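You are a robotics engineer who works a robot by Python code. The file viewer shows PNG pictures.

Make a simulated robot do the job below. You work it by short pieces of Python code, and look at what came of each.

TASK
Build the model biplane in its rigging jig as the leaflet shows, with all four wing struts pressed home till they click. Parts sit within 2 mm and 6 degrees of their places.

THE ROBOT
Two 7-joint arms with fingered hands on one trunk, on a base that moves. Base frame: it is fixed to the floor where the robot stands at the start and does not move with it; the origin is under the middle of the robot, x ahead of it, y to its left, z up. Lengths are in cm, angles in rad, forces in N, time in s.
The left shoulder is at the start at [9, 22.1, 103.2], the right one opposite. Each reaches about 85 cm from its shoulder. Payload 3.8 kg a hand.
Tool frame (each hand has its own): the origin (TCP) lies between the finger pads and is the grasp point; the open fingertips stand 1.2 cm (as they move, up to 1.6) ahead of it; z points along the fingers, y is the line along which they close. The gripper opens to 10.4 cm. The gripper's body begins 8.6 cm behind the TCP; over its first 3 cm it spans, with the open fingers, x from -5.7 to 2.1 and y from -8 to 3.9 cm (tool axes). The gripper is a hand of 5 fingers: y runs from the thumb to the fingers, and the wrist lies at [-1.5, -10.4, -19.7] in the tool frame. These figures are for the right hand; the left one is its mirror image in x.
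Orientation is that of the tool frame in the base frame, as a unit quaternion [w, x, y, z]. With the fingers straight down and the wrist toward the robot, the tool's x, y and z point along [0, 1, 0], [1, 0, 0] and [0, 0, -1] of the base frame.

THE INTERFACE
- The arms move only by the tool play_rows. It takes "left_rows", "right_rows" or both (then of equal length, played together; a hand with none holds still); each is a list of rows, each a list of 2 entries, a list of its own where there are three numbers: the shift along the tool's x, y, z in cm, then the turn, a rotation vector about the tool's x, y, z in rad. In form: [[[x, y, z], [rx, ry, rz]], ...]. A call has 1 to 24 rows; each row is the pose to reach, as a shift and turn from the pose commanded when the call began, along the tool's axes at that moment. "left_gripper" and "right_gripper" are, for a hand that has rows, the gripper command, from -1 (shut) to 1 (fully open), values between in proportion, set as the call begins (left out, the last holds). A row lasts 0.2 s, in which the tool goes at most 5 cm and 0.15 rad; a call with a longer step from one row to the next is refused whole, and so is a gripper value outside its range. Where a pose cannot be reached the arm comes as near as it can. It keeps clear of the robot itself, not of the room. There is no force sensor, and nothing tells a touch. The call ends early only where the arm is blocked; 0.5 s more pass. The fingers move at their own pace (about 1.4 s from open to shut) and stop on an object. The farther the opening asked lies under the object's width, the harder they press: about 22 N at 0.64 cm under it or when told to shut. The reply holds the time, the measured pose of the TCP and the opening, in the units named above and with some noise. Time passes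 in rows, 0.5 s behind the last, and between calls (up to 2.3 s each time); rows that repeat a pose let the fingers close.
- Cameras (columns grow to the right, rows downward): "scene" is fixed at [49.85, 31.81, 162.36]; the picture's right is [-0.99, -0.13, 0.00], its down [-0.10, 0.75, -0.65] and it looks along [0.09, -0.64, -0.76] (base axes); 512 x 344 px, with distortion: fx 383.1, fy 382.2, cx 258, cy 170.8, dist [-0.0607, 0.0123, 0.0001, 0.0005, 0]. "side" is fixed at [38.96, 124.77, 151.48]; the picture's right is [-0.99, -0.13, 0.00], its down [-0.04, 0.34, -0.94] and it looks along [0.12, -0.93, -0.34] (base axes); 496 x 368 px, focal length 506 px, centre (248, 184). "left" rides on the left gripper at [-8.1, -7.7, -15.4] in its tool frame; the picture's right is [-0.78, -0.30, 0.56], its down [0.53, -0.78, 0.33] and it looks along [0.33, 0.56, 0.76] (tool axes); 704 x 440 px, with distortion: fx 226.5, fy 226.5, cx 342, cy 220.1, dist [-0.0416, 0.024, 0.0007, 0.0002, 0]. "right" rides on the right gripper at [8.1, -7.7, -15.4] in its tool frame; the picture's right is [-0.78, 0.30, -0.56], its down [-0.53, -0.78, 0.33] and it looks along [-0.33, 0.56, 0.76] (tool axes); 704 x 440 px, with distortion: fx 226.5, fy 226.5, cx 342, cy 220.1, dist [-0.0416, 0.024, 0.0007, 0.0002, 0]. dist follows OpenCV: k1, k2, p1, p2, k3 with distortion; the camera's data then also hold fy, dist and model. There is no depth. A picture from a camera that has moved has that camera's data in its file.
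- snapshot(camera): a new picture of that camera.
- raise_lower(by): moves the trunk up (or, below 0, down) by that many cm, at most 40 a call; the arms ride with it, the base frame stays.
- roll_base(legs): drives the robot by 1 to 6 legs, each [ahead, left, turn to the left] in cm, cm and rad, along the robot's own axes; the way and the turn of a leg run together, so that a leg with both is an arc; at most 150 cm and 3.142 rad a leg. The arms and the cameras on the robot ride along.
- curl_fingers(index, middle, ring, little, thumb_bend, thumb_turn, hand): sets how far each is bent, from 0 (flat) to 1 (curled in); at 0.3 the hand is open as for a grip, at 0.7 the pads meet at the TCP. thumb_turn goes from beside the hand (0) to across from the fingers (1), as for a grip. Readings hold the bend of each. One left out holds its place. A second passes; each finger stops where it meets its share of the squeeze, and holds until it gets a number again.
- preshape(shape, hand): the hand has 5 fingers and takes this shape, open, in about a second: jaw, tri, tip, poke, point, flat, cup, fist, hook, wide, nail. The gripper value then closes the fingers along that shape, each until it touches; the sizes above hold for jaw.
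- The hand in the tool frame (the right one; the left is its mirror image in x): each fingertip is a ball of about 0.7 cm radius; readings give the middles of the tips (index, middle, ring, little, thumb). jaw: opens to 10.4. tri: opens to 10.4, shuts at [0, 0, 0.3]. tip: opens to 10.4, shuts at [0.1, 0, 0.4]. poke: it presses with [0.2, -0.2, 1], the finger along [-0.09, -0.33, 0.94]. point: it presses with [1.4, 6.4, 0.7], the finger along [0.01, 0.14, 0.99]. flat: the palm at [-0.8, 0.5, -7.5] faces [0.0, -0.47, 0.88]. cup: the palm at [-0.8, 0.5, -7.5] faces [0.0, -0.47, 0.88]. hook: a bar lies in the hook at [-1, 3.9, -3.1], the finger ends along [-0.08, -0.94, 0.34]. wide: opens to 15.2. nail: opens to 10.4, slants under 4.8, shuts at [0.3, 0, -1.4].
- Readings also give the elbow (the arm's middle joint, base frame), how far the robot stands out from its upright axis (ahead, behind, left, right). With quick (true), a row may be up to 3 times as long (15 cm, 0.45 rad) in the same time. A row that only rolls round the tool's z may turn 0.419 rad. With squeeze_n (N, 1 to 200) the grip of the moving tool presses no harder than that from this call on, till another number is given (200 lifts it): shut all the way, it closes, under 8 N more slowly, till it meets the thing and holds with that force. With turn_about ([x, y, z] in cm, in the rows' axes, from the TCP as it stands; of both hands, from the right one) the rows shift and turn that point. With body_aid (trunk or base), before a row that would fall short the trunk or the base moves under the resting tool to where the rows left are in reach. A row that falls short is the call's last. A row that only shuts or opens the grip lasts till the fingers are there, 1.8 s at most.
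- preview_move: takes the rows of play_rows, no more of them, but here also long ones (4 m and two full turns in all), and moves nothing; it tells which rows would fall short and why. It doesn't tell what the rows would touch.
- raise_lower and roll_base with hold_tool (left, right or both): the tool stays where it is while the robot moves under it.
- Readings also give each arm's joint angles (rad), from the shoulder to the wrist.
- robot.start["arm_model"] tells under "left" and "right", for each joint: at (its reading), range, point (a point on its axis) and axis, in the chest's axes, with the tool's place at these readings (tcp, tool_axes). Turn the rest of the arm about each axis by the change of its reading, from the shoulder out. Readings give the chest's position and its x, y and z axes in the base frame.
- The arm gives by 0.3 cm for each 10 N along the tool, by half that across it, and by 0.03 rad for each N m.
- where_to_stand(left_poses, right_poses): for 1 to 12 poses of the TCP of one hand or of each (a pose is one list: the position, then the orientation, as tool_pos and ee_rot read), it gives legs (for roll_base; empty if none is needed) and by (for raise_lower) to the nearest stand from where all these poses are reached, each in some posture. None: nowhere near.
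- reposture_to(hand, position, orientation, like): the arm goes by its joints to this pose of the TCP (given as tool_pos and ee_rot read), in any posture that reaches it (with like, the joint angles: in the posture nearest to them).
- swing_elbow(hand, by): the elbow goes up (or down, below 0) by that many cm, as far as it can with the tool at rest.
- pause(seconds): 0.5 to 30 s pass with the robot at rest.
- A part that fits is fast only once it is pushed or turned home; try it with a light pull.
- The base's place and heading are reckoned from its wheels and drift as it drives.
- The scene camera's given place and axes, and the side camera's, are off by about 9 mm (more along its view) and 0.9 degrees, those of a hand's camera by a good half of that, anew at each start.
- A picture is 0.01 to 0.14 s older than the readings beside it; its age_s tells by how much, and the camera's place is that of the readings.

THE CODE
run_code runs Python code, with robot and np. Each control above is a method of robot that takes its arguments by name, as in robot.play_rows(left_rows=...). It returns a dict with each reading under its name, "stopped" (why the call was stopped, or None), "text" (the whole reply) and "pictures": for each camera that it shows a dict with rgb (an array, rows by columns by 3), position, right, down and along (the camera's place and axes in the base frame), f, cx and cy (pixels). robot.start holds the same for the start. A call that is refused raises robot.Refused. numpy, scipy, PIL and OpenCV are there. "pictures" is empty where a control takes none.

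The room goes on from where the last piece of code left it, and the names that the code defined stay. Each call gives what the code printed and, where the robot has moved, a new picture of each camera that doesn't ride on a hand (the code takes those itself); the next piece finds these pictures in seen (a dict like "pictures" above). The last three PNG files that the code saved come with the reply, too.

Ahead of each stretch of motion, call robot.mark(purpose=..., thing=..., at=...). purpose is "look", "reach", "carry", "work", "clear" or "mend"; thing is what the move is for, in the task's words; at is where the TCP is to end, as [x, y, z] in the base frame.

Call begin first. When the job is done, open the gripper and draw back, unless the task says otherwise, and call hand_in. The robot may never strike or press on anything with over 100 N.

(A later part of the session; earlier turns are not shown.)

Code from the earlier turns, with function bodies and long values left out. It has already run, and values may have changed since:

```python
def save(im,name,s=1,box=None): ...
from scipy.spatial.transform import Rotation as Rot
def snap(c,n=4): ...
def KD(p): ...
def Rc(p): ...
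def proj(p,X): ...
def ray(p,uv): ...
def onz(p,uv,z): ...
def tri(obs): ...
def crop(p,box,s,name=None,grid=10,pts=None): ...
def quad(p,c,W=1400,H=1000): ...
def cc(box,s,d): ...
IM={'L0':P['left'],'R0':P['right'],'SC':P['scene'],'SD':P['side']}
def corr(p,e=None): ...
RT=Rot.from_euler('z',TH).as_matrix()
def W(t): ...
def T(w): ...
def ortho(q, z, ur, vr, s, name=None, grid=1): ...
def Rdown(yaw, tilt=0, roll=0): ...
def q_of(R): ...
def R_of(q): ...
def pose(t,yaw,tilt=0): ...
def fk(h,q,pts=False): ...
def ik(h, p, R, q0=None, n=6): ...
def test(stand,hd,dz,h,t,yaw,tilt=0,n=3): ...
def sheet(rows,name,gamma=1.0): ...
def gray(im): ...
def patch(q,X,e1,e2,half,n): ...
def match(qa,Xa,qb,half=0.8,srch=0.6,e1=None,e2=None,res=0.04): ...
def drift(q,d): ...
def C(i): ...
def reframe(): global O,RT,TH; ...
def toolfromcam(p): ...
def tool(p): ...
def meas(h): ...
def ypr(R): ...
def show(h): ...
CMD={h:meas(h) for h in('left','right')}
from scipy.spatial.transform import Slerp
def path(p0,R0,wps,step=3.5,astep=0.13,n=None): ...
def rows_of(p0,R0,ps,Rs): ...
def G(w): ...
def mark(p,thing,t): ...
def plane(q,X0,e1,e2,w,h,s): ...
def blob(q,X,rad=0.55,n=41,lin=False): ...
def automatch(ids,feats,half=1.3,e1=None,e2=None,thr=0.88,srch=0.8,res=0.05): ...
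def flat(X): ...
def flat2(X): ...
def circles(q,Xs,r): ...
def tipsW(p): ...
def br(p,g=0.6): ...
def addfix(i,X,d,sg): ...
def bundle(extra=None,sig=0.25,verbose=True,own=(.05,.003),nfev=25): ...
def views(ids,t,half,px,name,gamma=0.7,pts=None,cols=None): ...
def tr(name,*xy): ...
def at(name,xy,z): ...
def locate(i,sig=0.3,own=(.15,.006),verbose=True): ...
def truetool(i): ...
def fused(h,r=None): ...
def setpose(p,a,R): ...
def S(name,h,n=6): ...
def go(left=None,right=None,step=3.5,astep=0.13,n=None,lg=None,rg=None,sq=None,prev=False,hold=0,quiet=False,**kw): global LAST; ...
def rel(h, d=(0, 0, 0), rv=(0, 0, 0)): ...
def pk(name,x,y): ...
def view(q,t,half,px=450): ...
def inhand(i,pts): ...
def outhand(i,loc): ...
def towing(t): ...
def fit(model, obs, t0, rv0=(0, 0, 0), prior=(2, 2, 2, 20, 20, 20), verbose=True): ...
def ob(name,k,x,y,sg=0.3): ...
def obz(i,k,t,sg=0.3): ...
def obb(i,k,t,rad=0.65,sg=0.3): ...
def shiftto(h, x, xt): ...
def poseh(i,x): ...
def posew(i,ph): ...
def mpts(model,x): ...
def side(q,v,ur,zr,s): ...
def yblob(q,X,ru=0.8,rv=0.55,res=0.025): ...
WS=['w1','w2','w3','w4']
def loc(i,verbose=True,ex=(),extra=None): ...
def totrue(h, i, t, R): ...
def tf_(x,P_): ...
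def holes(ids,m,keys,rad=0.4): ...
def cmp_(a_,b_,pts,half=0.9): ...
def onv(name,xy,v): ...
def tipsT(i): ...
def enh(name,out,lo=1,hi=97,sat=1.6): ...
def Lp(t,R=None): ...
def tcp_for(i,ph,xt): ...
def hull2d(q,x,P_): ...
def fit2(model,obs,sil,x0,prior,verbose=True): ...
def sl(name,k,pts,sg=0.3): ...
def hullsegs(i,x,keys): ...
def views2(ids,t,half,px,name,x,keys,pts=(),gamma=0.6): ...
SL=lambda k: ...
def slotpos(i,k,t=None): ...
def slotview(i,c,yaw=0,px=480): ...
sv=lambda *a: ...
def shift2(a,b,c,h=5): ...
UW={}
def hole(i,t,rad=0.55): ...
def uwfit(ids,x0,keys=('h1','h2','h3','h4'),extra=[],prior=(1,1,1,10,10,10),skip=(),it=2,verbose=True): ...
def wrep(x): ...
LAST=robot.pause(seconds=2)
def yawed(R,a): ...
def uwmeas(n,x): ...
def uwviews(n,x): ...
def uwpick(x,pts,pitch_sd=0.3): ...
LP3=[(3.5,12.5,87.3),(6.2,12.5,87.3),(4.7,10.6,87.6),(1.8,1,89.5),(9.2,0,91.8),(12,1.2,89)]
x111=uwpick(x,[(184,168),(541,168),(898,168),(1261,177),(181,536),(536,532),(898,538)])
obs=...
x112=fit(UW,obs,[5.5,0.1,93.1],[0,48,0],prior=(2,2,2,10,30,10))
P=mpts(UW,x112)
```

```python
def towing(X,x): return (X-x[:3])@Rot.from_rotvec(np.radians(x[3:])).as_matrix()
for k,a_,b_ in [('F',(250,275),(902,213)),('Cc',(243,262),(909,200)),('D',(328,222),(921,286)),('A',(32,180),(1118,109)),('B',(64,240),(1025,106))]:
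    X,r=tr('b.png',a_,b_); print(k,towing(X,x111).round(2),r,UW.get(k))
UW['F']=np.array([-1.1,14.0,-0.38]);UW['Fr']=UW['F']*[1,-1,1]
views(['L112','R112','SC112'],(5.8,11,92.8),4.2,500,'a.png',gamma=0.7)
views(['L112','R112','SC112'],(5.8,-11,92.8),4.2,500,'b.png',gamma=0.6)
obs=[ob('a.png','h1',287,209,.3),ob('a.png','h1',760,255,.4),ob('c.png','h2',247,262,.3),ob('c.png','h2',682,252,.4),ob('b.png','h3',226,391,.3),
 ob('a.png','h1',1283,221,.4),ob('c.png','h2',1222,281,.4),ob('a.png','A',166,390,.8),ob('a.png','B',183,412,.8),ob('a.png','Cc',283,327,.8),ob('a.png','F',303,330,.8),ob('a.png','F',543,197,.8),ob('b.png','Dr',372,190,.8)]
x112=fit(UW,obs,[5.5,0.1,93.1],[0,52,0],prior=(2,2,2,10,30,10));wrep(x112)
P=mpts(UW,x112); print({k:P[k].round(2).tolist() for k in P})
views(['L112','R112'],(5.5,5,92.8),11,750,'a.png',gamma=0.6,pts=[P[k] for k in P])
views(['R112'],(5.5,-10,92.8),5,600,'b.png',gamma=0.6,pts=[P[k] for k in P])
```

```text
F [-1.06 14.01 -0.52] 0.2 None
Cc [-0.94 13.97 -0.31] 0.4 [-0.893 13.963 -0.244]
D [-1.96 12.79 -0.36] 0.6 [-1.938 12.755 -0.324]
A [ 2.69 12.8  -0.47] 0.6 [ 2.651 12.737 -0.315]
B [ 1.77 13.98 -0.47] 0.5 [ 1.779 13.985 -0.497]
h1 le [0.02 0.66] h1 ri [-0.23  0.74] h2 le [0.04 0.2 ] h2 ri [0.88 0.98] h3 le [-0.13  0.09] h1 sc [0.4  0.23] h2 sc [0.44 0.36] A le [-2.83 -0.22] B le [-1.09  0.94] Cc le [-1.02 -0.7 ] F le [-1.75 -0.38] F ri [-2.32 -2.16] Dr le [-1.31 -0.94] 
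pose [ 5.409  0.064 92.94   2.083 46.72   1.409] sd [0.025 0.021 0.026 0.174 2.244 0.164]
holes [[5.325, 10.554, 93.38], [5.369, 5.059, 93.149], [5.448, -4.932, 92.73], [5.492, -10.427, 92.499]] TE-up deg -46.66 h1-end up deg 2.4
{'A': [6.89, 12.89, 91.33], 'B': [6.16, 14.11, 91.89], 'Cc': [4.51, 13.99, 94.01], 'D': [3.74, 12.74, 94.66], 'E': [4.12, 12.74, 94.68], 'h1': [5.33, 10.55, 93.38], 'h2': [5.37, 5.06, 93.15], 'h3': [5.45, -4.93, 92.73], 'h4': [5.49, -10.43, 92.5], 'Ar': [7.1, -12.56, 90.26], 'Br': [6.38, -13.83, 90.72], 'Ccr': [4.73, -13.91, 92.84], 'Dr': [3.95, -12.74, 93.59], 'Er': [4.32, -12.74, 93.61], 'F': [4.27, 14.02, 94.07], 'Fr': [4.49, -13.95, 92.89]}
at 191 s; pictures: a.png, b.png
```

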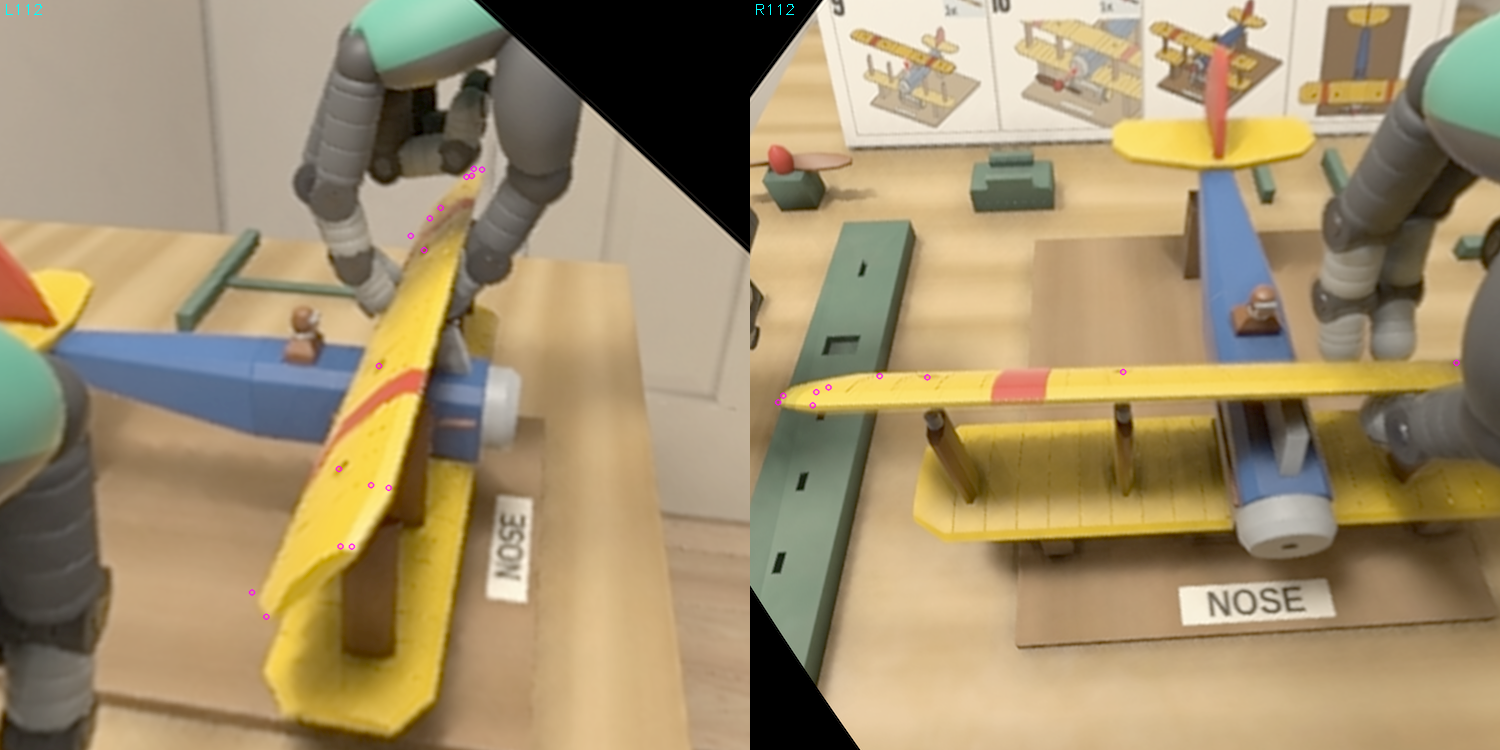

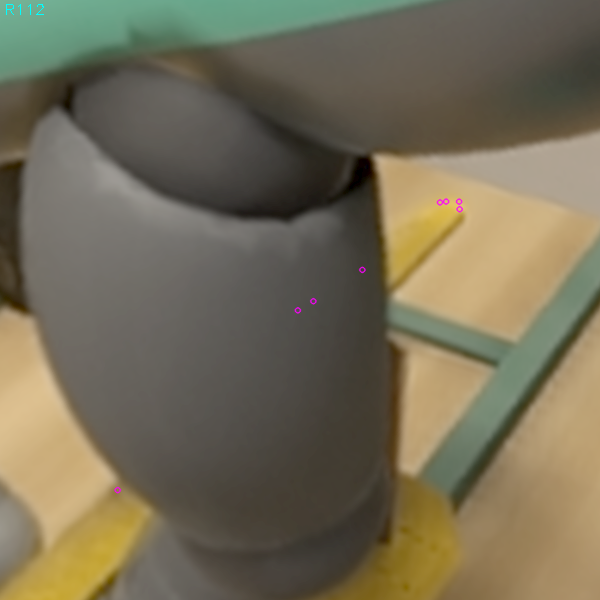

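```python
for tl in (20,30,40,46,52):
    Rg=Rdown(0,tl); print(tl,Rg[:,1].round(2),Rg[:,2].round(2))
    go(right=[((5.6,-3.3,92.4),Rg)],prev=True,astep=0.14)
print({k:robot.start['arm_model']['right'][k] for k in robot.start['arm_model']['right'] if k!='joints'} if 0 else '')
am=robot.start['arm_model']['right']; print(type(am), am.keys() if isinstance(am,dict) else '')
try: print([j['range'] for j in am['joints']])
except Exception as e: print(e,am)
```

```text
20 [ 0.94  0.   -0.34] [-0.34  0.   -0.94]
5 every row is in reach
30 [ 0.87  0.   -0.5 ] [-0.5   0.   -0.87]
7 every row is in reach
40 [ 0.77  0.   -0.64] [-0.64  0.   -0.77]
8 every row is in reach
46 [ 0.69  0.   -0.72] [-0.72  0.   -0.69]
9 every row is in reach
52 [ 0.62  0.   -0.79] [-0.79  0.   -0.62]
10 every row is in reach

<class 'dict'> dict_keys(['at', 'range', 'point', 'axis', 'slides', 'tcp', 'tool_axes'])
'joints' {'at': [1.36555, 2.35794, -0.6168, 2.08375, 2.19091, -1.22417, -0.01134], 'range': [[-1.15192, 2.96706], [-0.40143, 2.56563], [-2.56563, 2.56563], [0.03491, 2.51327], [-2.86234, 2.86234], [-2.00713, 2.00713], [-3.00197, 3.00197]], 'point': [[3.97, -15.2, 0.02], [3.97, -22.1, 0.02], [-2.11, -28.28, 1.29], [-14.61, -43.92, 6.35], [-6.83, -46.45, 13.56], [11.75, -46.68, 25.89], [16.17, -46.68, 22.61]], 'axis': [[0.0, -1.0, 0.0001], [-0.2036, -0.0001, -0.979], [-0.6936, -0.7058, 0.1443], [-0.4459, 0.5779, 0.6835], [0.8334, -0.0106, 0.5526], [-0.0067, -0.9999, -0.0092], [0.8029, 0.0001, -0.5961]], 'slides': [False, False, False, False, False, False, False], 'tcp': [27.34, -45.18, 9.92], 'tool_axes': [[-0.0001, 1.0, 0.0], [0.9593, 0.0001, 0.2825], [0.2825, 0.0, -0.9593]]}
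at 191 s; pictures: scene, side
```

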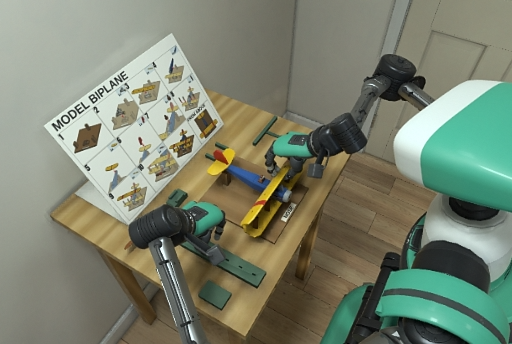

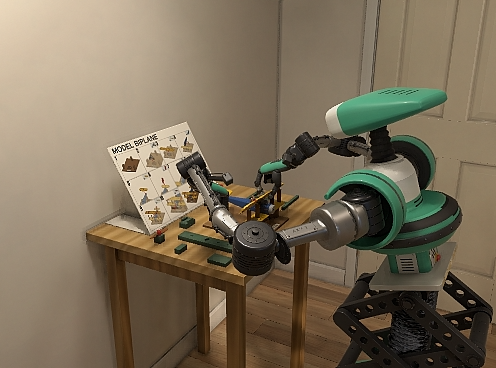

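```python
mark('mend','upper wing',(5.6,-3.6,92.4))
go(right=[rel('right')],n=1,rg=G(6.6))
S('R113','right');S('L113','left');S('SC113','scene');loc('L113',ex=WS);loc('R113',ex=WS)
print(tipsT('R113'))
cmp_('L110','L113',LP3)
views(['L113','R113'],(5.5,2,92.5),11,750,'a.png',gamma=0.6,pts=[P[k] for k in P])
views(['L112','L113'],(5,-1,92.5),5.5,700,'b.png',gamma=0.6)
```

```text
right T [ 5.227 -2.843 92.049] ypr [ 0.42 -6.71  0.27] err [ 0.055 -0.103  0.015] [-0.17 -0.28 -0.31] w 6.75 q [ 1.84  0.64 -1.32  2.27  0.94 -1.74  1.48]
L113 n 12 rms 0.09 {} own [-0.003  0.049  0.008  0.001  0.001 -0.001] tool [ 9.253 20.585 91.246] [-90.133  -0.131   0.073] minus given [ 0.057  0.043 -0.012]
    ['n0']
R113 n 22 rms 0.07 {} own [-0.104 -0.039 -0.015  0.     0.     0.   ] tool [ 5.22  -2.736 92.014] [ 0.426 -6.699  0.264] minus given [-0.007  0.106 -0.035]
    ['n0', 'n1']
[[ 9.147 -1.846 92.128]
 [ 9.227 -3.575 92.067]
 [ 3.885 -5.262 97.452]
 [ 3.732 -6.436 98.142]
 [ 1.267 -2.715 91.289]]
L110 L113 (3.5, 12.5, 87.3) [-0.1  -0.15] 0.9
L110 L113 (1.8, 1, 89.5) [-0.073  0.067] 0.98
L110 L113 (9.2, 0, 91.8) [-0.004 -0.124] 0.98
at 192 s; pictures: scene, side, a.png, b.png
```

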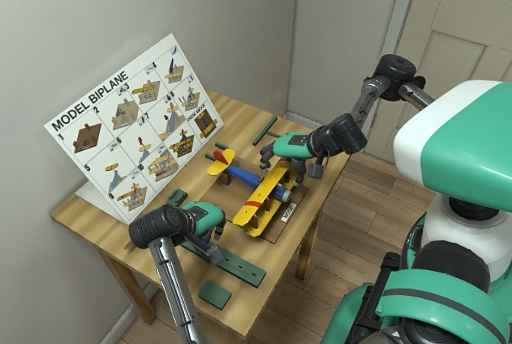

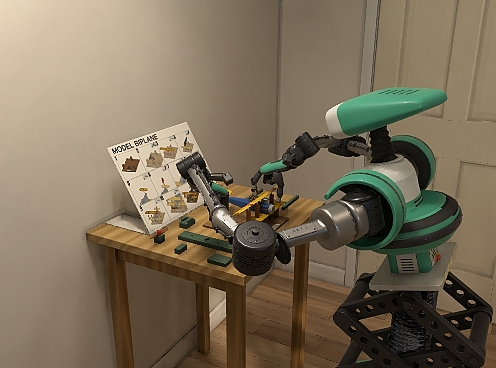

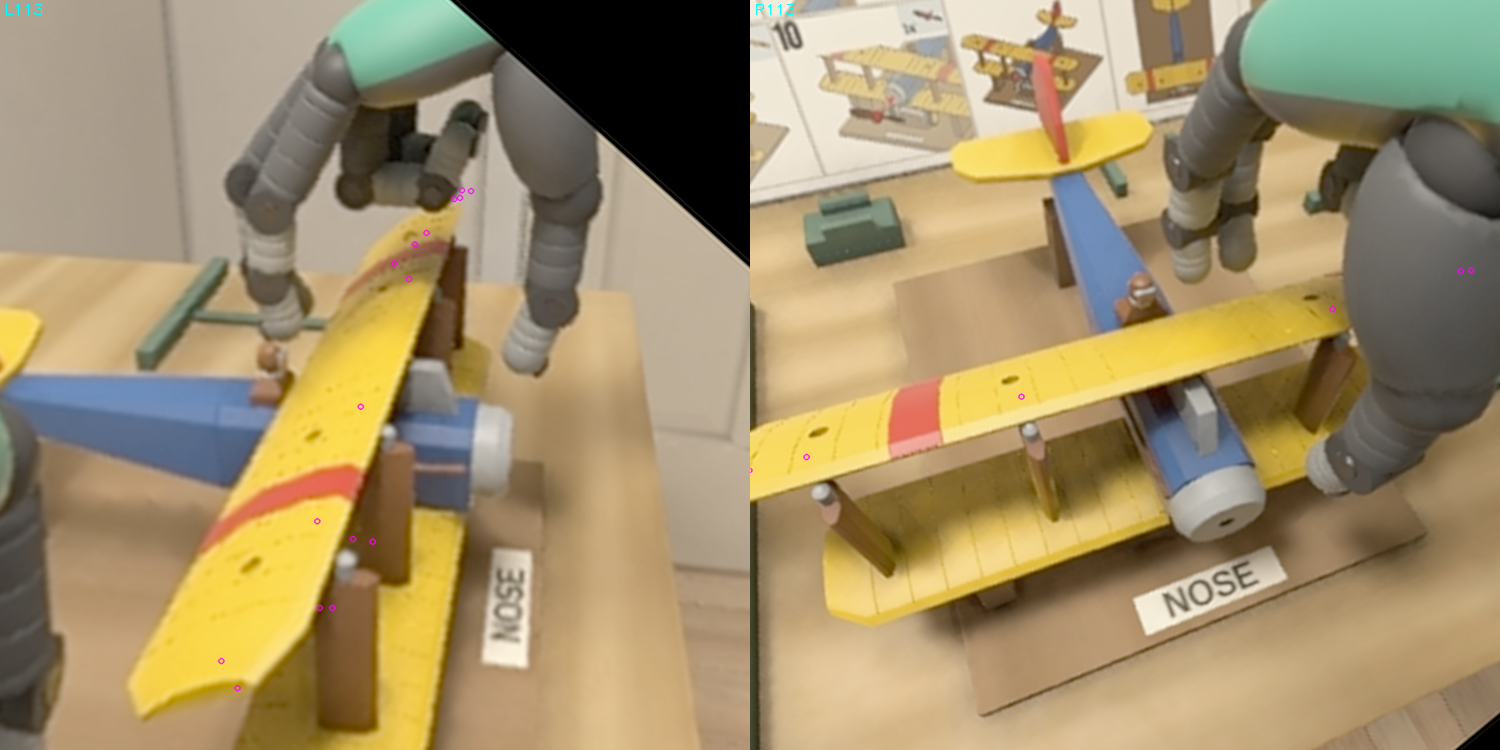

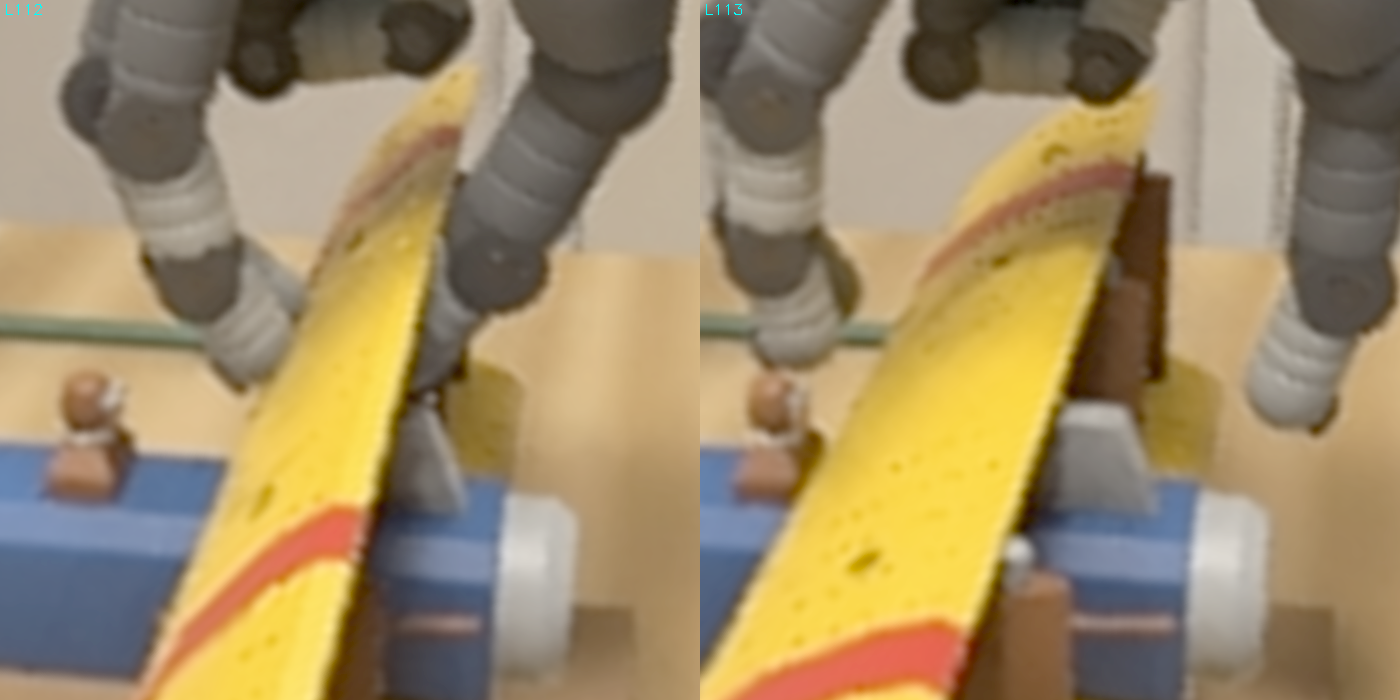

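```python
views(['L113','R113'],(6.8,11.5,92.0),4.0,700,'a.png',gamma=0.8)
views(['L113','R113'],(6.5,4,92.2),4.0,700,'b.png',gamma=0.8)
views(['L113','R113'],(6.3,-8.5,92.6),5.0,700,'c.png',gamma=0.6)
```

```text
at 192 s; pictures: a.png, b.png, c.png
```

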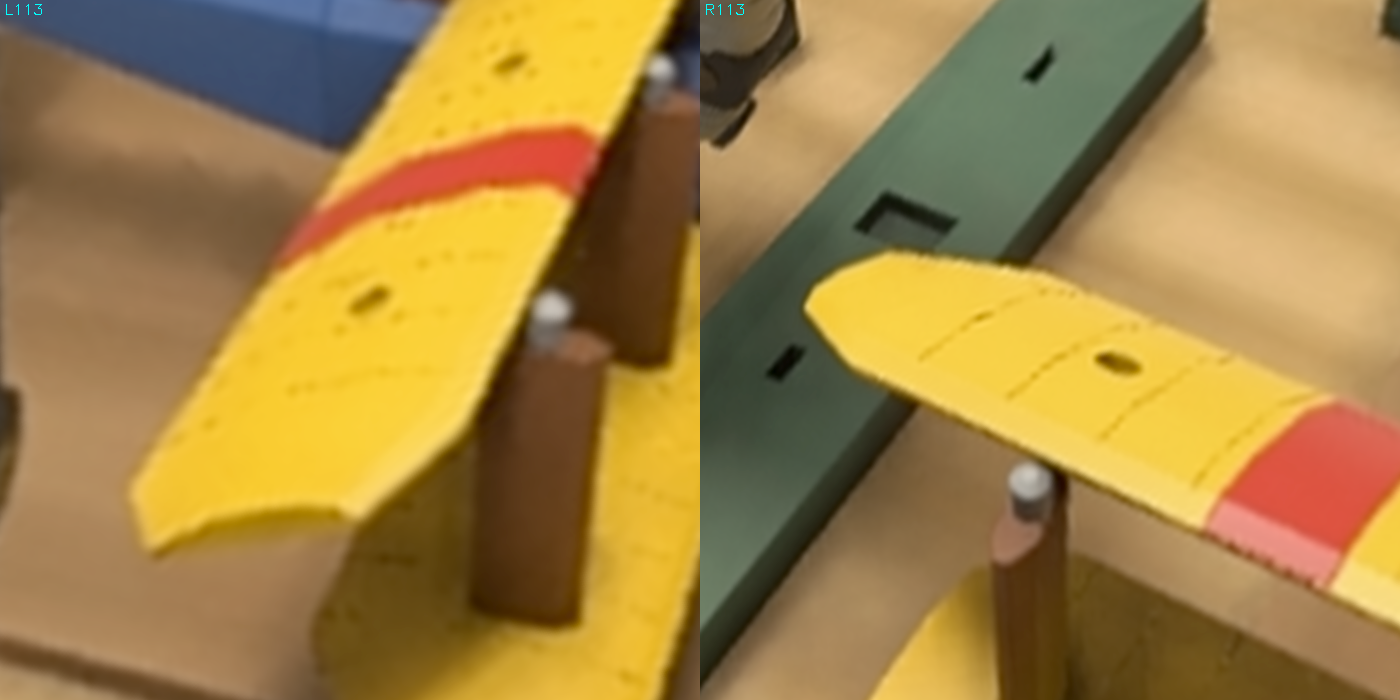

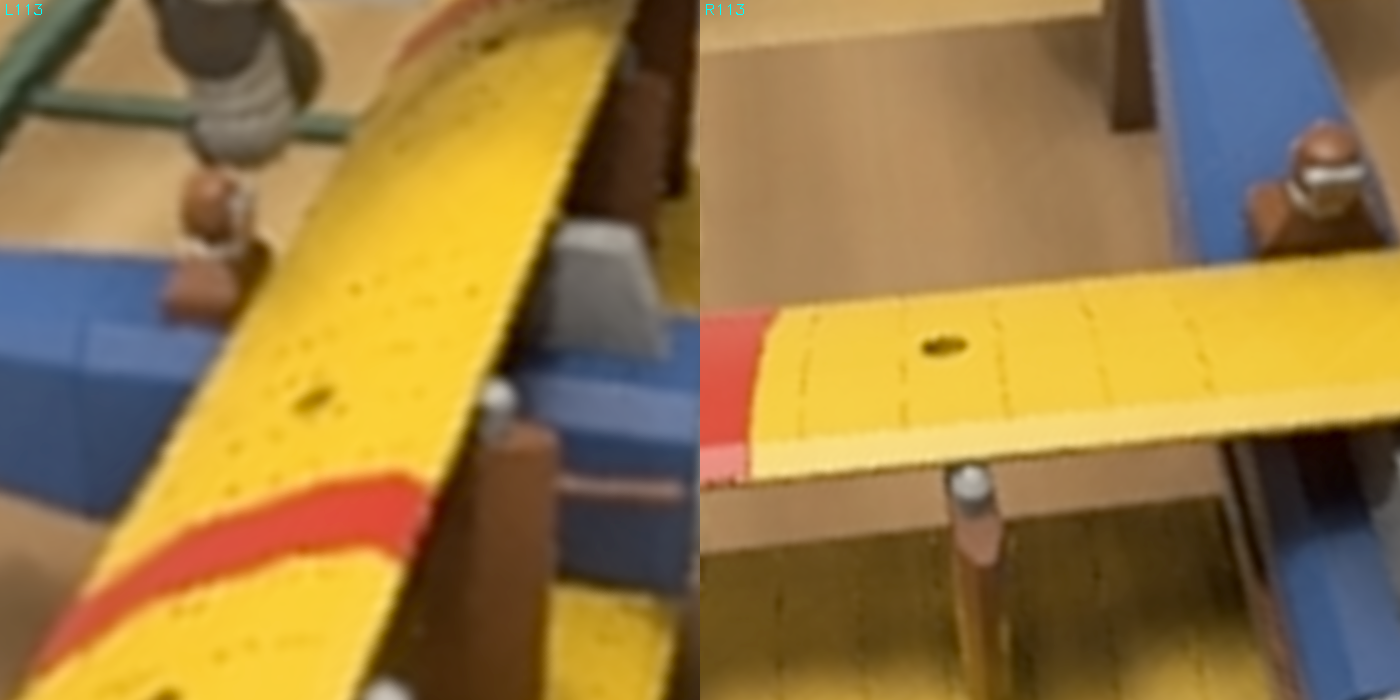

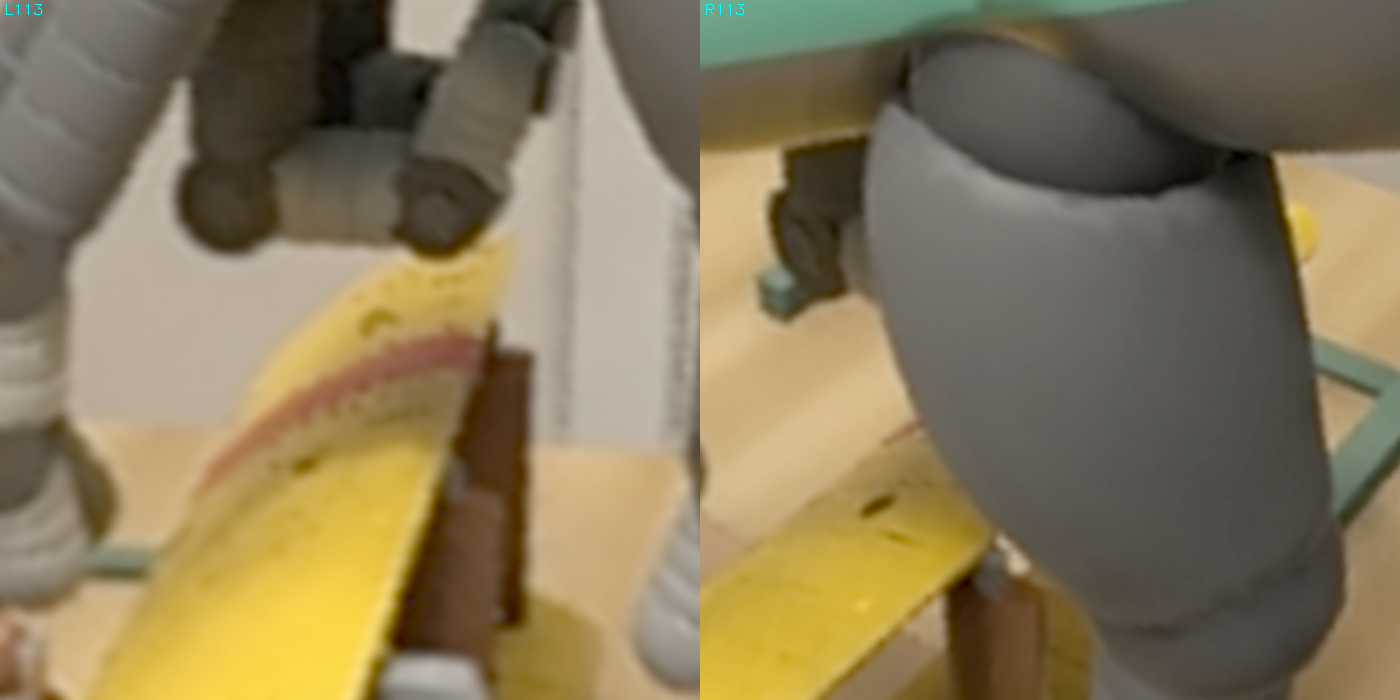

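```python
UW['A']=np.array([2.67,12.77,-0.42]);UW['F']=np.array([-1.06,14.0,-0.48]);UW['Cc']=np.array([-0.92,13.97,-0.28]);UW['B']=np.array([1.775,13.98,-0.48])
for k in ('A','B','Cc','D','E','F'): UW[k+'r']=UW[k]*[1,-1,1]
obs=[ob('a.png','h1',369,300,.25),ob('a.png','h1',1118,362,.25),ob('b.png','h2',314,400,.25),ob('b.png','h2',944,346,.25),ob('c.png','h3',303,465,.3),ob('c.png','h3',877,506,.3),ob('c.png','h4',378,324,.4),
 ob('a.png','A',132,490,.7),ob('a.png','B',153,553,.7),ob('a.png','F',357,522,.7),ob('a.png','F',804,305,.7),ob('a.png','D',470,427,.9),ob('a.png','D',853,367,.7)]
x113=fit(UW,obs,[6.5,0.1,92.3],[0,30,0],prior=(2,2,2,10,30,10));wrep(x113)
P=mpts(UW,x113); print({k:P[k].round(2).tolist() for k in P})
print('p1',tr('a.png',(551,308),(1028,482)),'p2',tr('b.png',(498,398),(968,484)),'p3',tr('c.png',(452,470),(993,570)))
for v in (-5,-3.7,0,3.7): print(v,'LE',tf_(x113,[[-1.95,v,-0.35]])[0].round(2),'TE',tf_(x113,[[2.67,v,-0.5]])[0].round(2))
```

```text
h1 le [-0.33  0.01] h1 ri [-0.32  0.52] h2 le [-0.36  0.3 ] h2 ri [-0.03  0.32] h3 le [ 0.07 -0.12] h3 ri [-0.13 -0.01] h4 le [-0.72 -0.04] A le [-0.9  -0.28] B le [-1.1   0.25] F le [-0.76 -0.24] F ri [-0.33  0.74] D le [-2.    0.09] D ri [-0.27 -1.68] 
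pose [ 6.539  0.185 92.282 -0.345 28.954 -1.97 ] sd [0.016 0.012 0.019 0.118 1.454 0.108]
holes [[6.869, 10.679, 92.132], [6.696, 5.182, 92.211], [6.382, -4.812, 92.353], [6.209, -10.309, 92.432]] TE-up deg -28.94 h1-end up deg -0.82
{'A': [9.07, 12.86, 90.44], 'B': [8.3, 14.1, 90.8], 'Cc': [6.04, 14.18, 92.28], 'D': [5.09, 13.0, 92.75], 'E': [5.44, 12.99, 92.88], 'h1': [6.87, 10.68, 92.13], 'h2': [6.7, 5.18, 92.21], 'h3': [6.38, -4.81, 92.35], 'h4': [6.21, -10.31, 92.43], 'Ar': [8.27, -12.67, 90.8], 'Br': [7.42, -13.85, 91.2], 'Ccr': [5.16, -13.74, 92.68], 'Dr': [4.29, -12.49, 93.12], 'Er': [4.64, -12.5, 93.25], 'F': [5.82, 14.21, 92.18], 'Fr': [4.94, -13.77, 92.57]}
p1 (array([ 4.719, 10.616, 92.509]), np.float64(0.4)) p2 (array([ 4.63 ,  5.144, 92.502]), np.float64(0.4)) p3 (array([ 4.443, -4.767, 92.417]), np.float64(0.1))
-5 LE [ 4.51 -4.74 92.99] TE [ 8.47 -4.9  90.62]
-3.7 LE [ 4.55 -3.44 92.97] TE [ 8.52 -3.6  90.61]
0 LE [ 4.66  0.25 92.92] TE [ 8.63  0.09 90.55]
3.7 LE [ 4.78  3.95 92.87] TE [ 8.75  3.79 90.5 ]
at 192 s; pictures: none, as the robot has not moved
```

```python
def strutsegs(i,us,vs):
    s=[]
    for u,v in zip(us,vs): s+=hullsegs(i,np.array([u,v,87.47,0,0,0]),['body'])+[np.array([u,v,92.47])]
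    return s
us=(4.72,4.63,4.44,4.34);vs=(10.62,5.13,-4.85,-10.35)
views(['L113'],(4.6,3,90),7.5,1000,'a.png',gamma=0.55,pts=strutsegs('L113',us,vs))
views(['R113'],(4.6,2,89.5),10,1200,'b.png',gamma=0.55,pts=strutsegs('R113',us,vs))
views(['SC97','SC113'],(4.6,0,89.5),14,750,'c.png',gamma=0.6,pts=[np.array([[2.9,12,87.2],[2.9,-12,87.2]])])
```

```text
at 192 s; pictures: a.png, b.png, c.png
```

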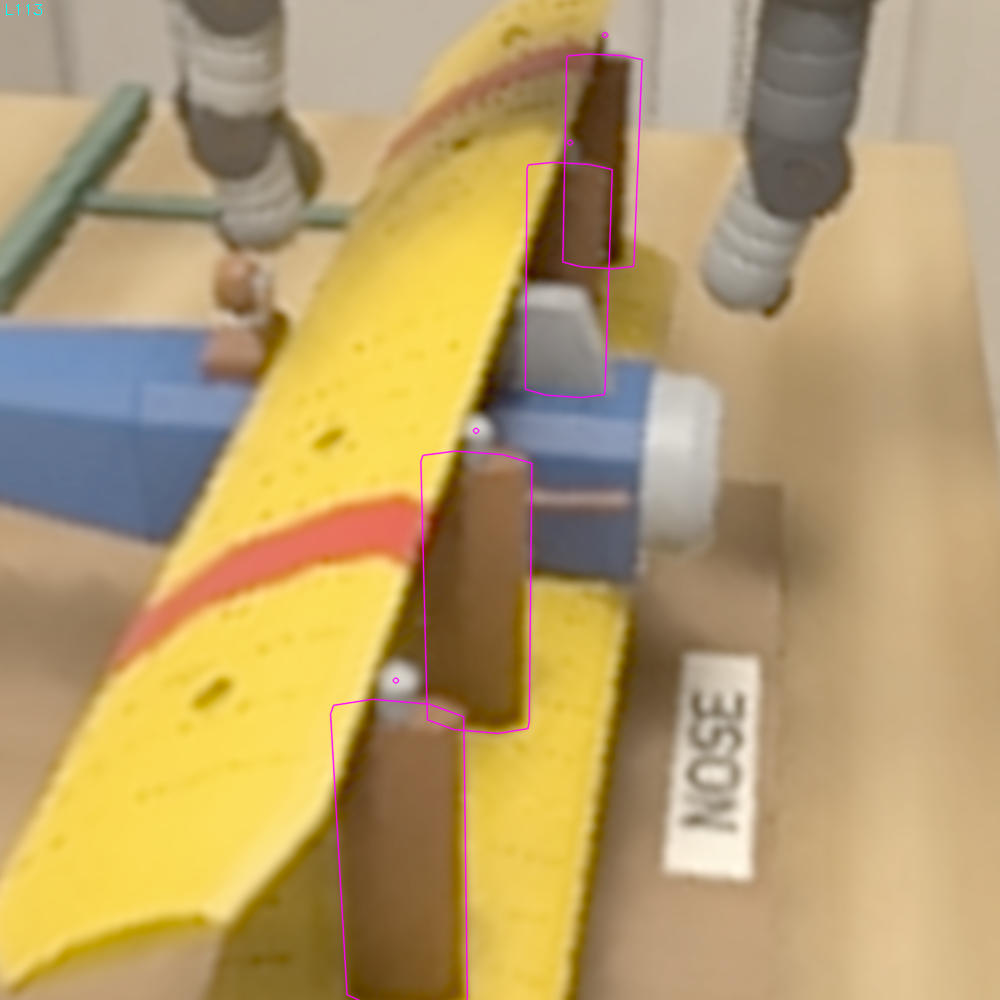

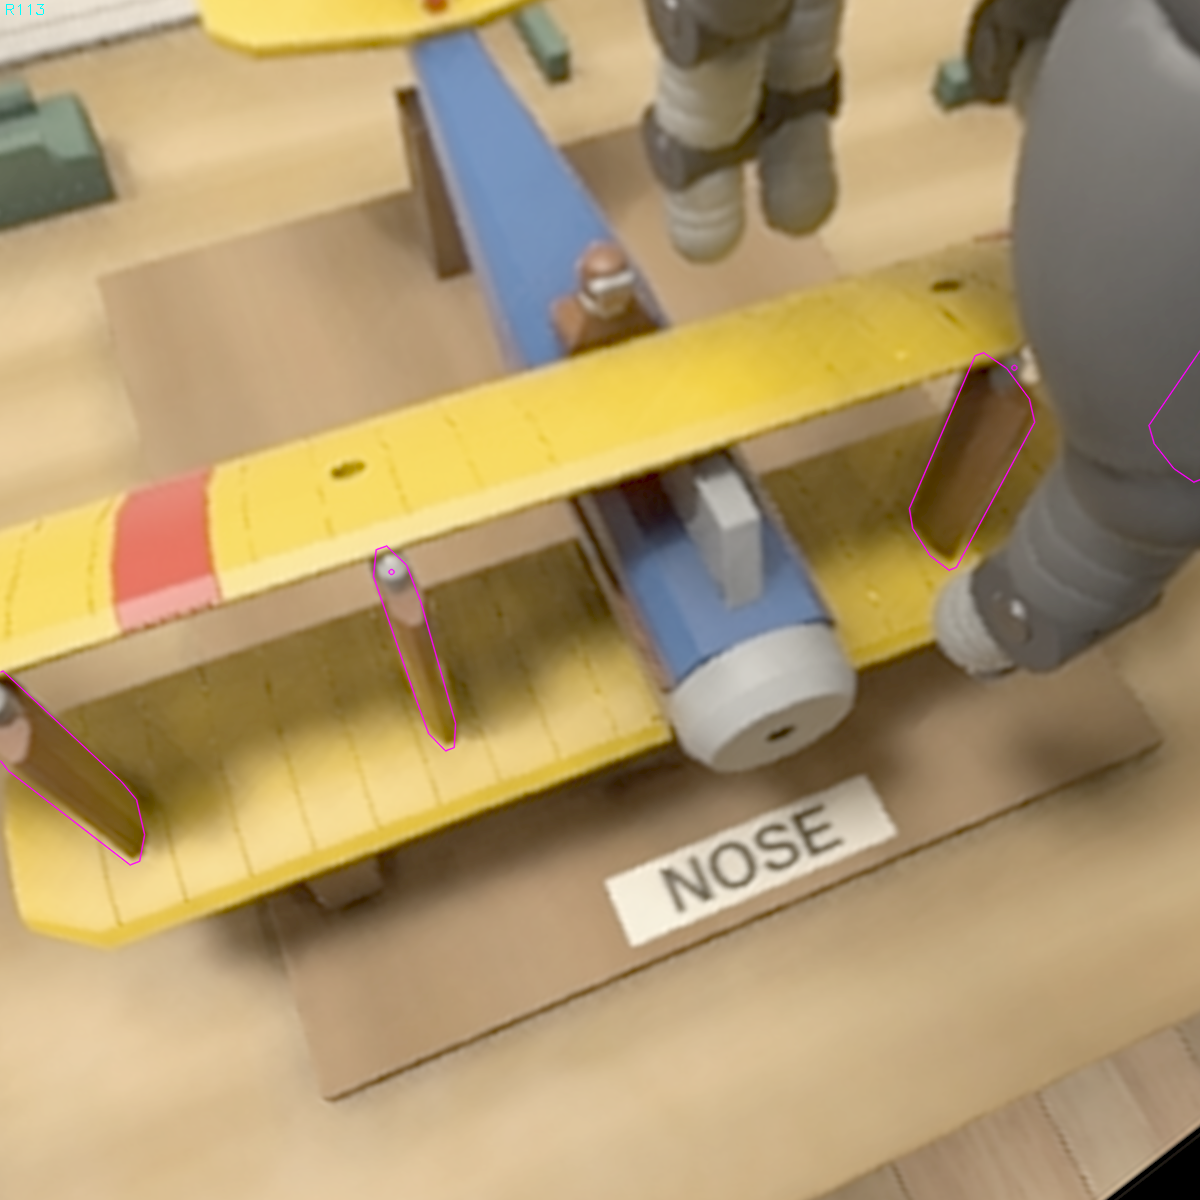

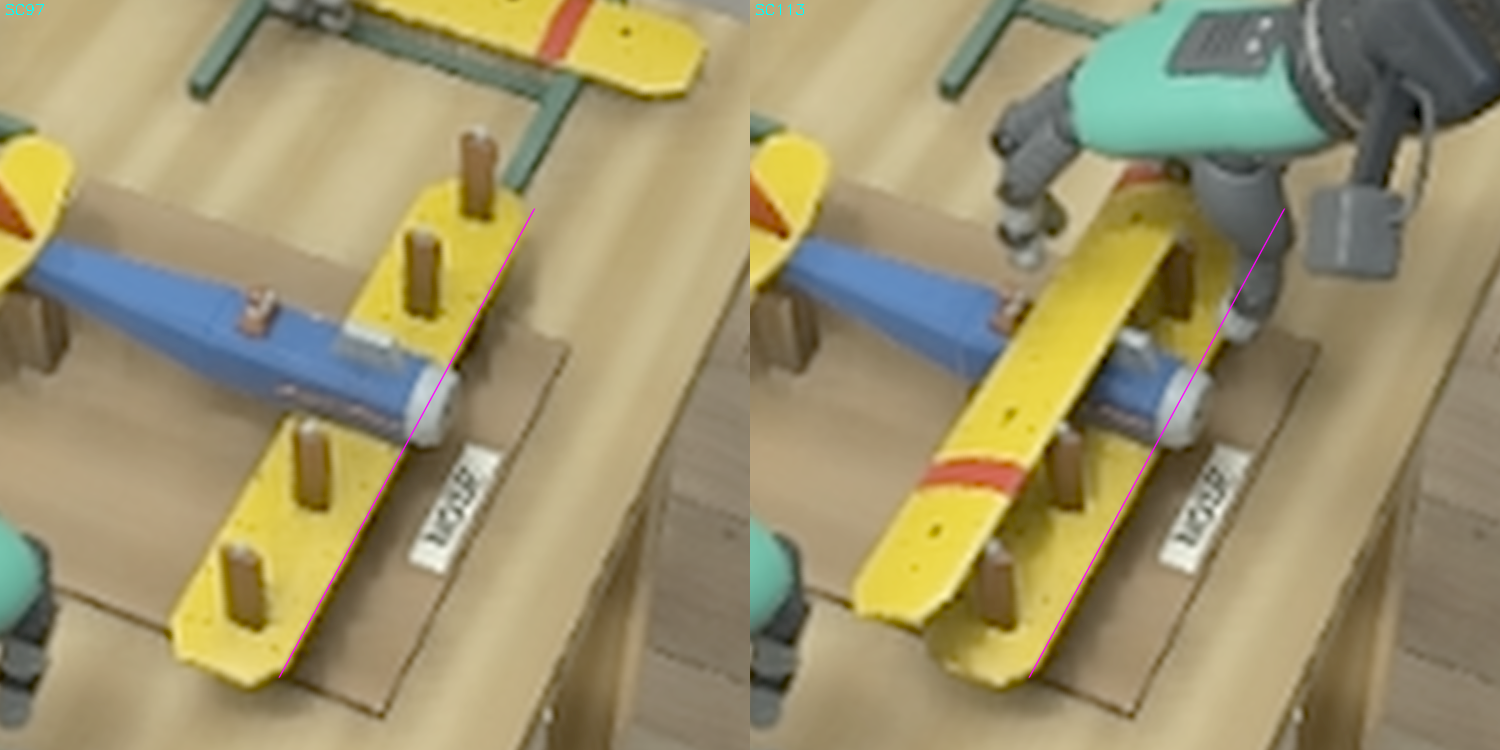

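```python
Rw=Rot.from_rotvec(np.radians(x113[3:])).as_matrix()
def wingpose(x,c,tilt=0.4):
    Rw=Rot.from_rotvec(np.radians(x[3:])).as_matrix(); return tf_(x,[c])[0],Rw@Rdown(0,tilt)
tg,Rg=wingpose(x113,[0.36,-3.48,-0.26]); print(tg,ypr(RT@Rg))
off=T(truetool('R113')[0])-T(CMD['right'][0]); print(off)
p0=T(CMD['right'][0]); R0_=RT.T@CMD['right'][1]
mid=Slerp([0,1],Rot.from_matrix([R0_,Rg]))(0.3).as_matrix()
wr=[((5.6,-3.25,92.3),mid),(tg-[0.05,0.02,-0.03]-Rg[:,2]*0.1,Rg)]
ps,Rs=path(*CMD['right'],wr,2.4,0.09,9)
tips=np.array(LAST['right_fingertips'])[[0,1,4]]
for p,R in zip(ps,Rs):
    tw=T(p+tips@R.T); print(tw.round(2).tolist(), towing(tw,x113)[:,[0,2]].round(2).tolist())
go(right=wr,n=9,step=2.4,astep=0.09,prev=True)
```

```text
[ 6.619 -3.305 91.93 ] [-2.261 29.341 -0.938]
[ 0.048  0.003 -0.02 ]
[[9.21, -2.01, 92.04], [9.29, -3.73, 91.97], [1.3, -2.89, 91.61]] [[2.53, 1.09], [2.69, 1.07], [-4.15, -3.12]]
[[9.38, -2.27, 91.86], [9.45, -4.0, 91.79], [1.46, -3.1, 92.06]] [[2.77, 1.01], [2.93, 0.99], [-4.22, -2.65]]
[[9.51, -2.42, 91.59], [9.56, -4.15, 91.52], [1.62, -3.21, 92.42]] [[3.02, 0.84], [3.16, 0.8], [-4.25, -2.26]]
[[9.61, -2.51, 91.28], [9.64, -4.24, 91.21], [1.8, -3.25, 92.73]] [[3.26, 0.62], [3.38, 0.58], [-4.24, -1.89]]
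[[9.7, -2.58, 90.97], [9.71, -4.31, 90.9], [2.03, -3.28, 93.03]] [[3.49, 0.39], [3.6, 0.34], [-4.19, -1.52]]
[[9.77, -2.62, 90.64], [9.77, -4.36, 90.57], [2.29, -3.27, 93.3]] [[3.72, 0.14], [3.81, 0.08], [-4.1, -1.16]]
[[9.83, -2.64, 90.3], [9.82, -4.37, 90.23], [2.58, -3.24, 93.54]] [[3.94, -0.13], [4.02, -0.19], [-3.96, -0.8]]
[[9.87, -2.62, 89.98], [9.85, -4.35, 89.92], [2.85, -3.18, 93.71]] [[4.12, -0.39], [4.19, -0.45], [-3.8, -0.53]]
[[9.89, -2.6, 89.81], [9.86, -4.33, 89.75], [3.0, -3.14, 93.78]] [[4.22, -0.54], [4.28, -0.6], [-3.71, -0.39]]
9 every row is in reach
at 192 s; pictures: scene, side
```

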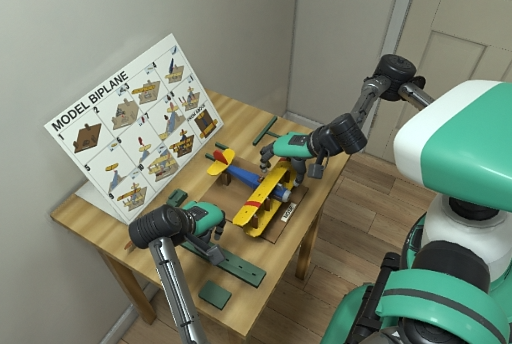

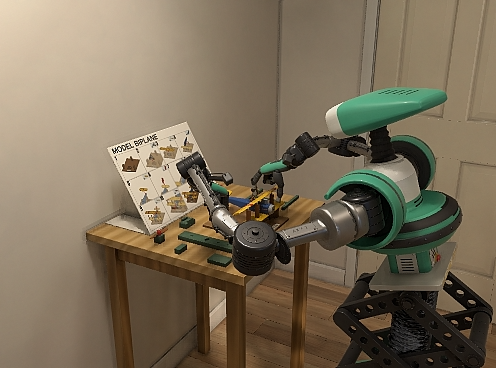

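```python
tg,Rg=wingpose(x113,[0.36,-3.33,-0.26])
wr=[((5.6,-3.15,92.3),mid),(tg-[0.05,0.02,-0.03]-Rg[:,2]*0.05,Rg)]
mark('mend','upper wing',tg)
go(right=wr,n=9,step=2.4,astep=0.09,rg=G(6.0))
S('R114','right');S('L114','left');loc('L114',ex=WS);loc('R114',ex=WS)
tw=tipsT('R114')[[0,1,4]];print(tw,towing(tw,x113))
views(['L114','R114'],(6.5,1,92),9,750,'a.png',gamma=0.6,pts=[P[k] for k in P])
uwviews2=None
save(IM['R114'],'b.png',2)
```

```text
right T [ 6.697 -3.247 92.078] ypr [-2.31 29.19 -0.97] err [ 0.099 -0.073  0.076] [-0.03 -0.15 -0.03] w 6.06 q [ 1.93  0.5  -1.34  1.71  1.54 -1.8   1.22]
L114 n 11 rms 0.08 {} own [ 0.05   0.061 -0.054  0.001  0.001 -0.001] tool [ 9.301 20.561 91.319] [-90.146  -0.038   0.082] minus given [0.    0.1   0.001]
    ['n0']
R114 n 7 rms 0.09 {} own [-0.063 -0.027 -0.015 -0.001  0.001  0.001] tool [ 6.687 -3.159 92.057] [-2.217 29.219 -0.891] minus given [-0.01   0.089 -0.021]
    []
[[ 9.726 -2.532 89.924]
 [ 9.797 -4.186 89.878]
 [ 3.307 -3.063 93.571]] [[ 4.021 -2.581 -0.514]
 [ 4.162 -4.231 -0.515]
 [-3.338 -3.366 -0.428]]
at 194 s; pictures: scene, side, a.png, b.png
```

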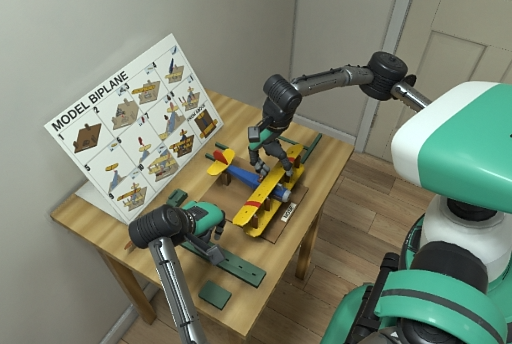

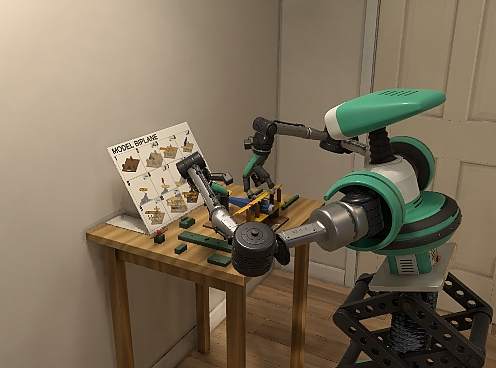

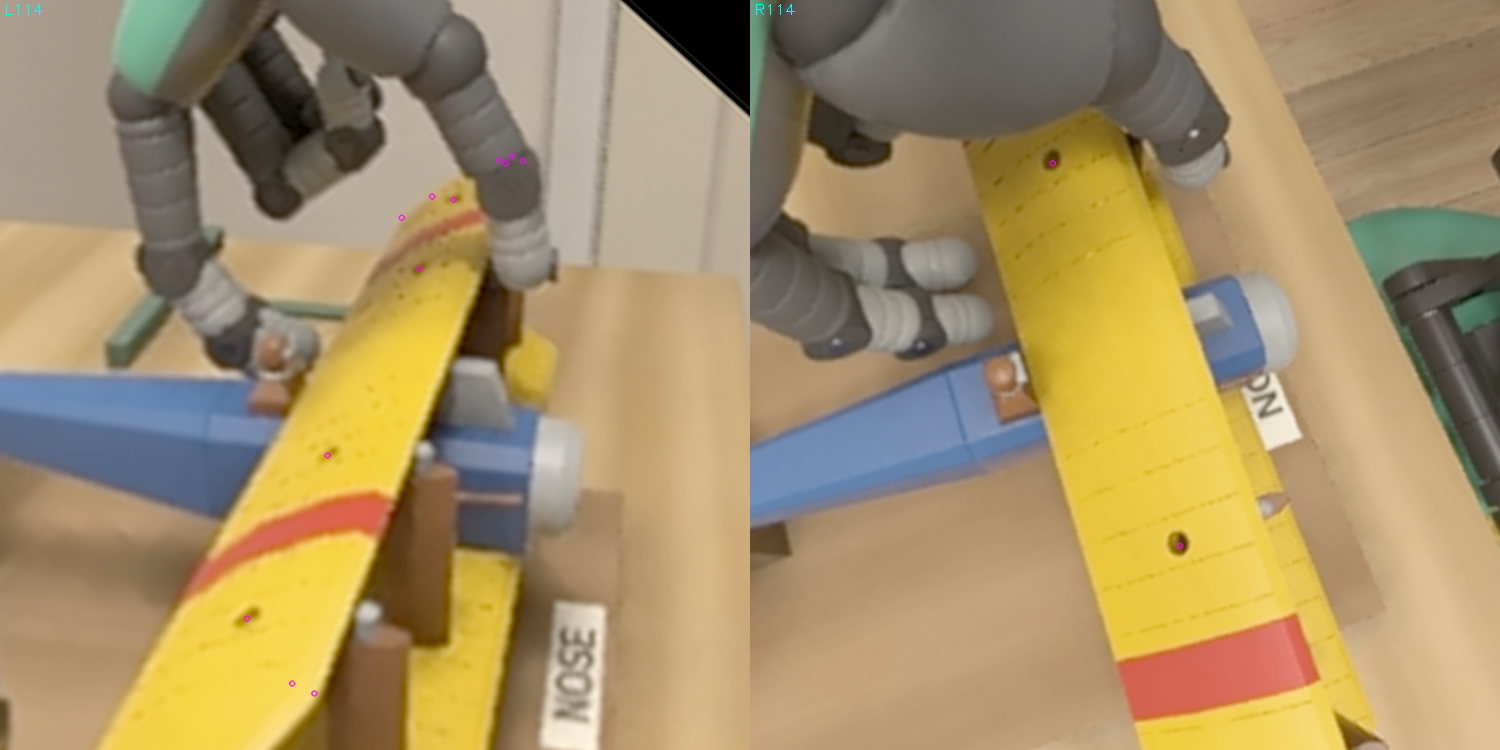

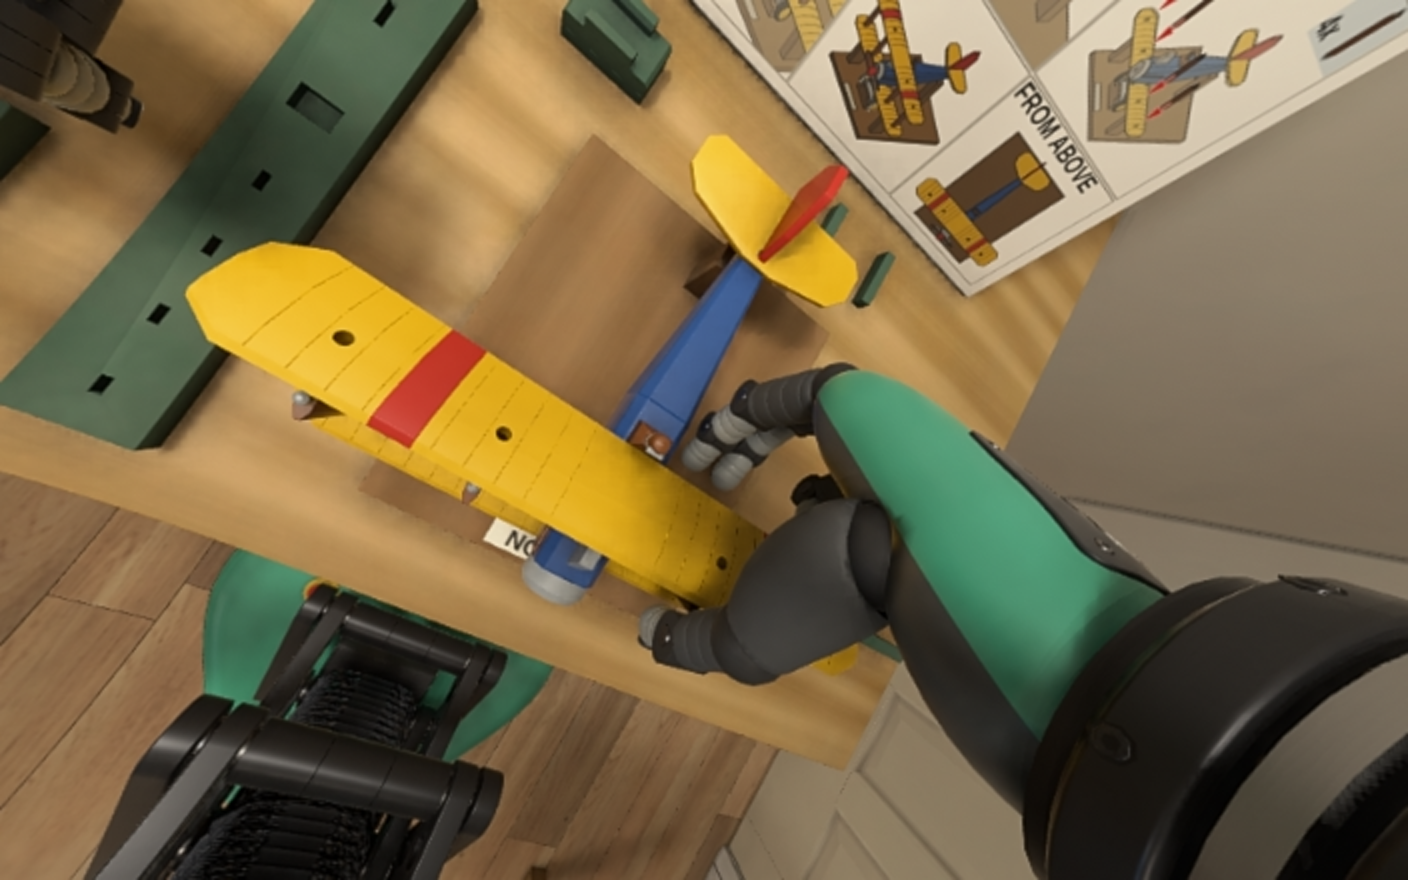

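```python
views(['R114','R113','L113'],(6.8,11.5,92.0),4.0,520,'a.png',gamma=0.8)
views(['R114','R97','R103'],(6.8,11.5,92.0),4.0,520,'b.png',gamma=0.8) if 0 else None
```

```text
at 194 s; pictures: a.png
```

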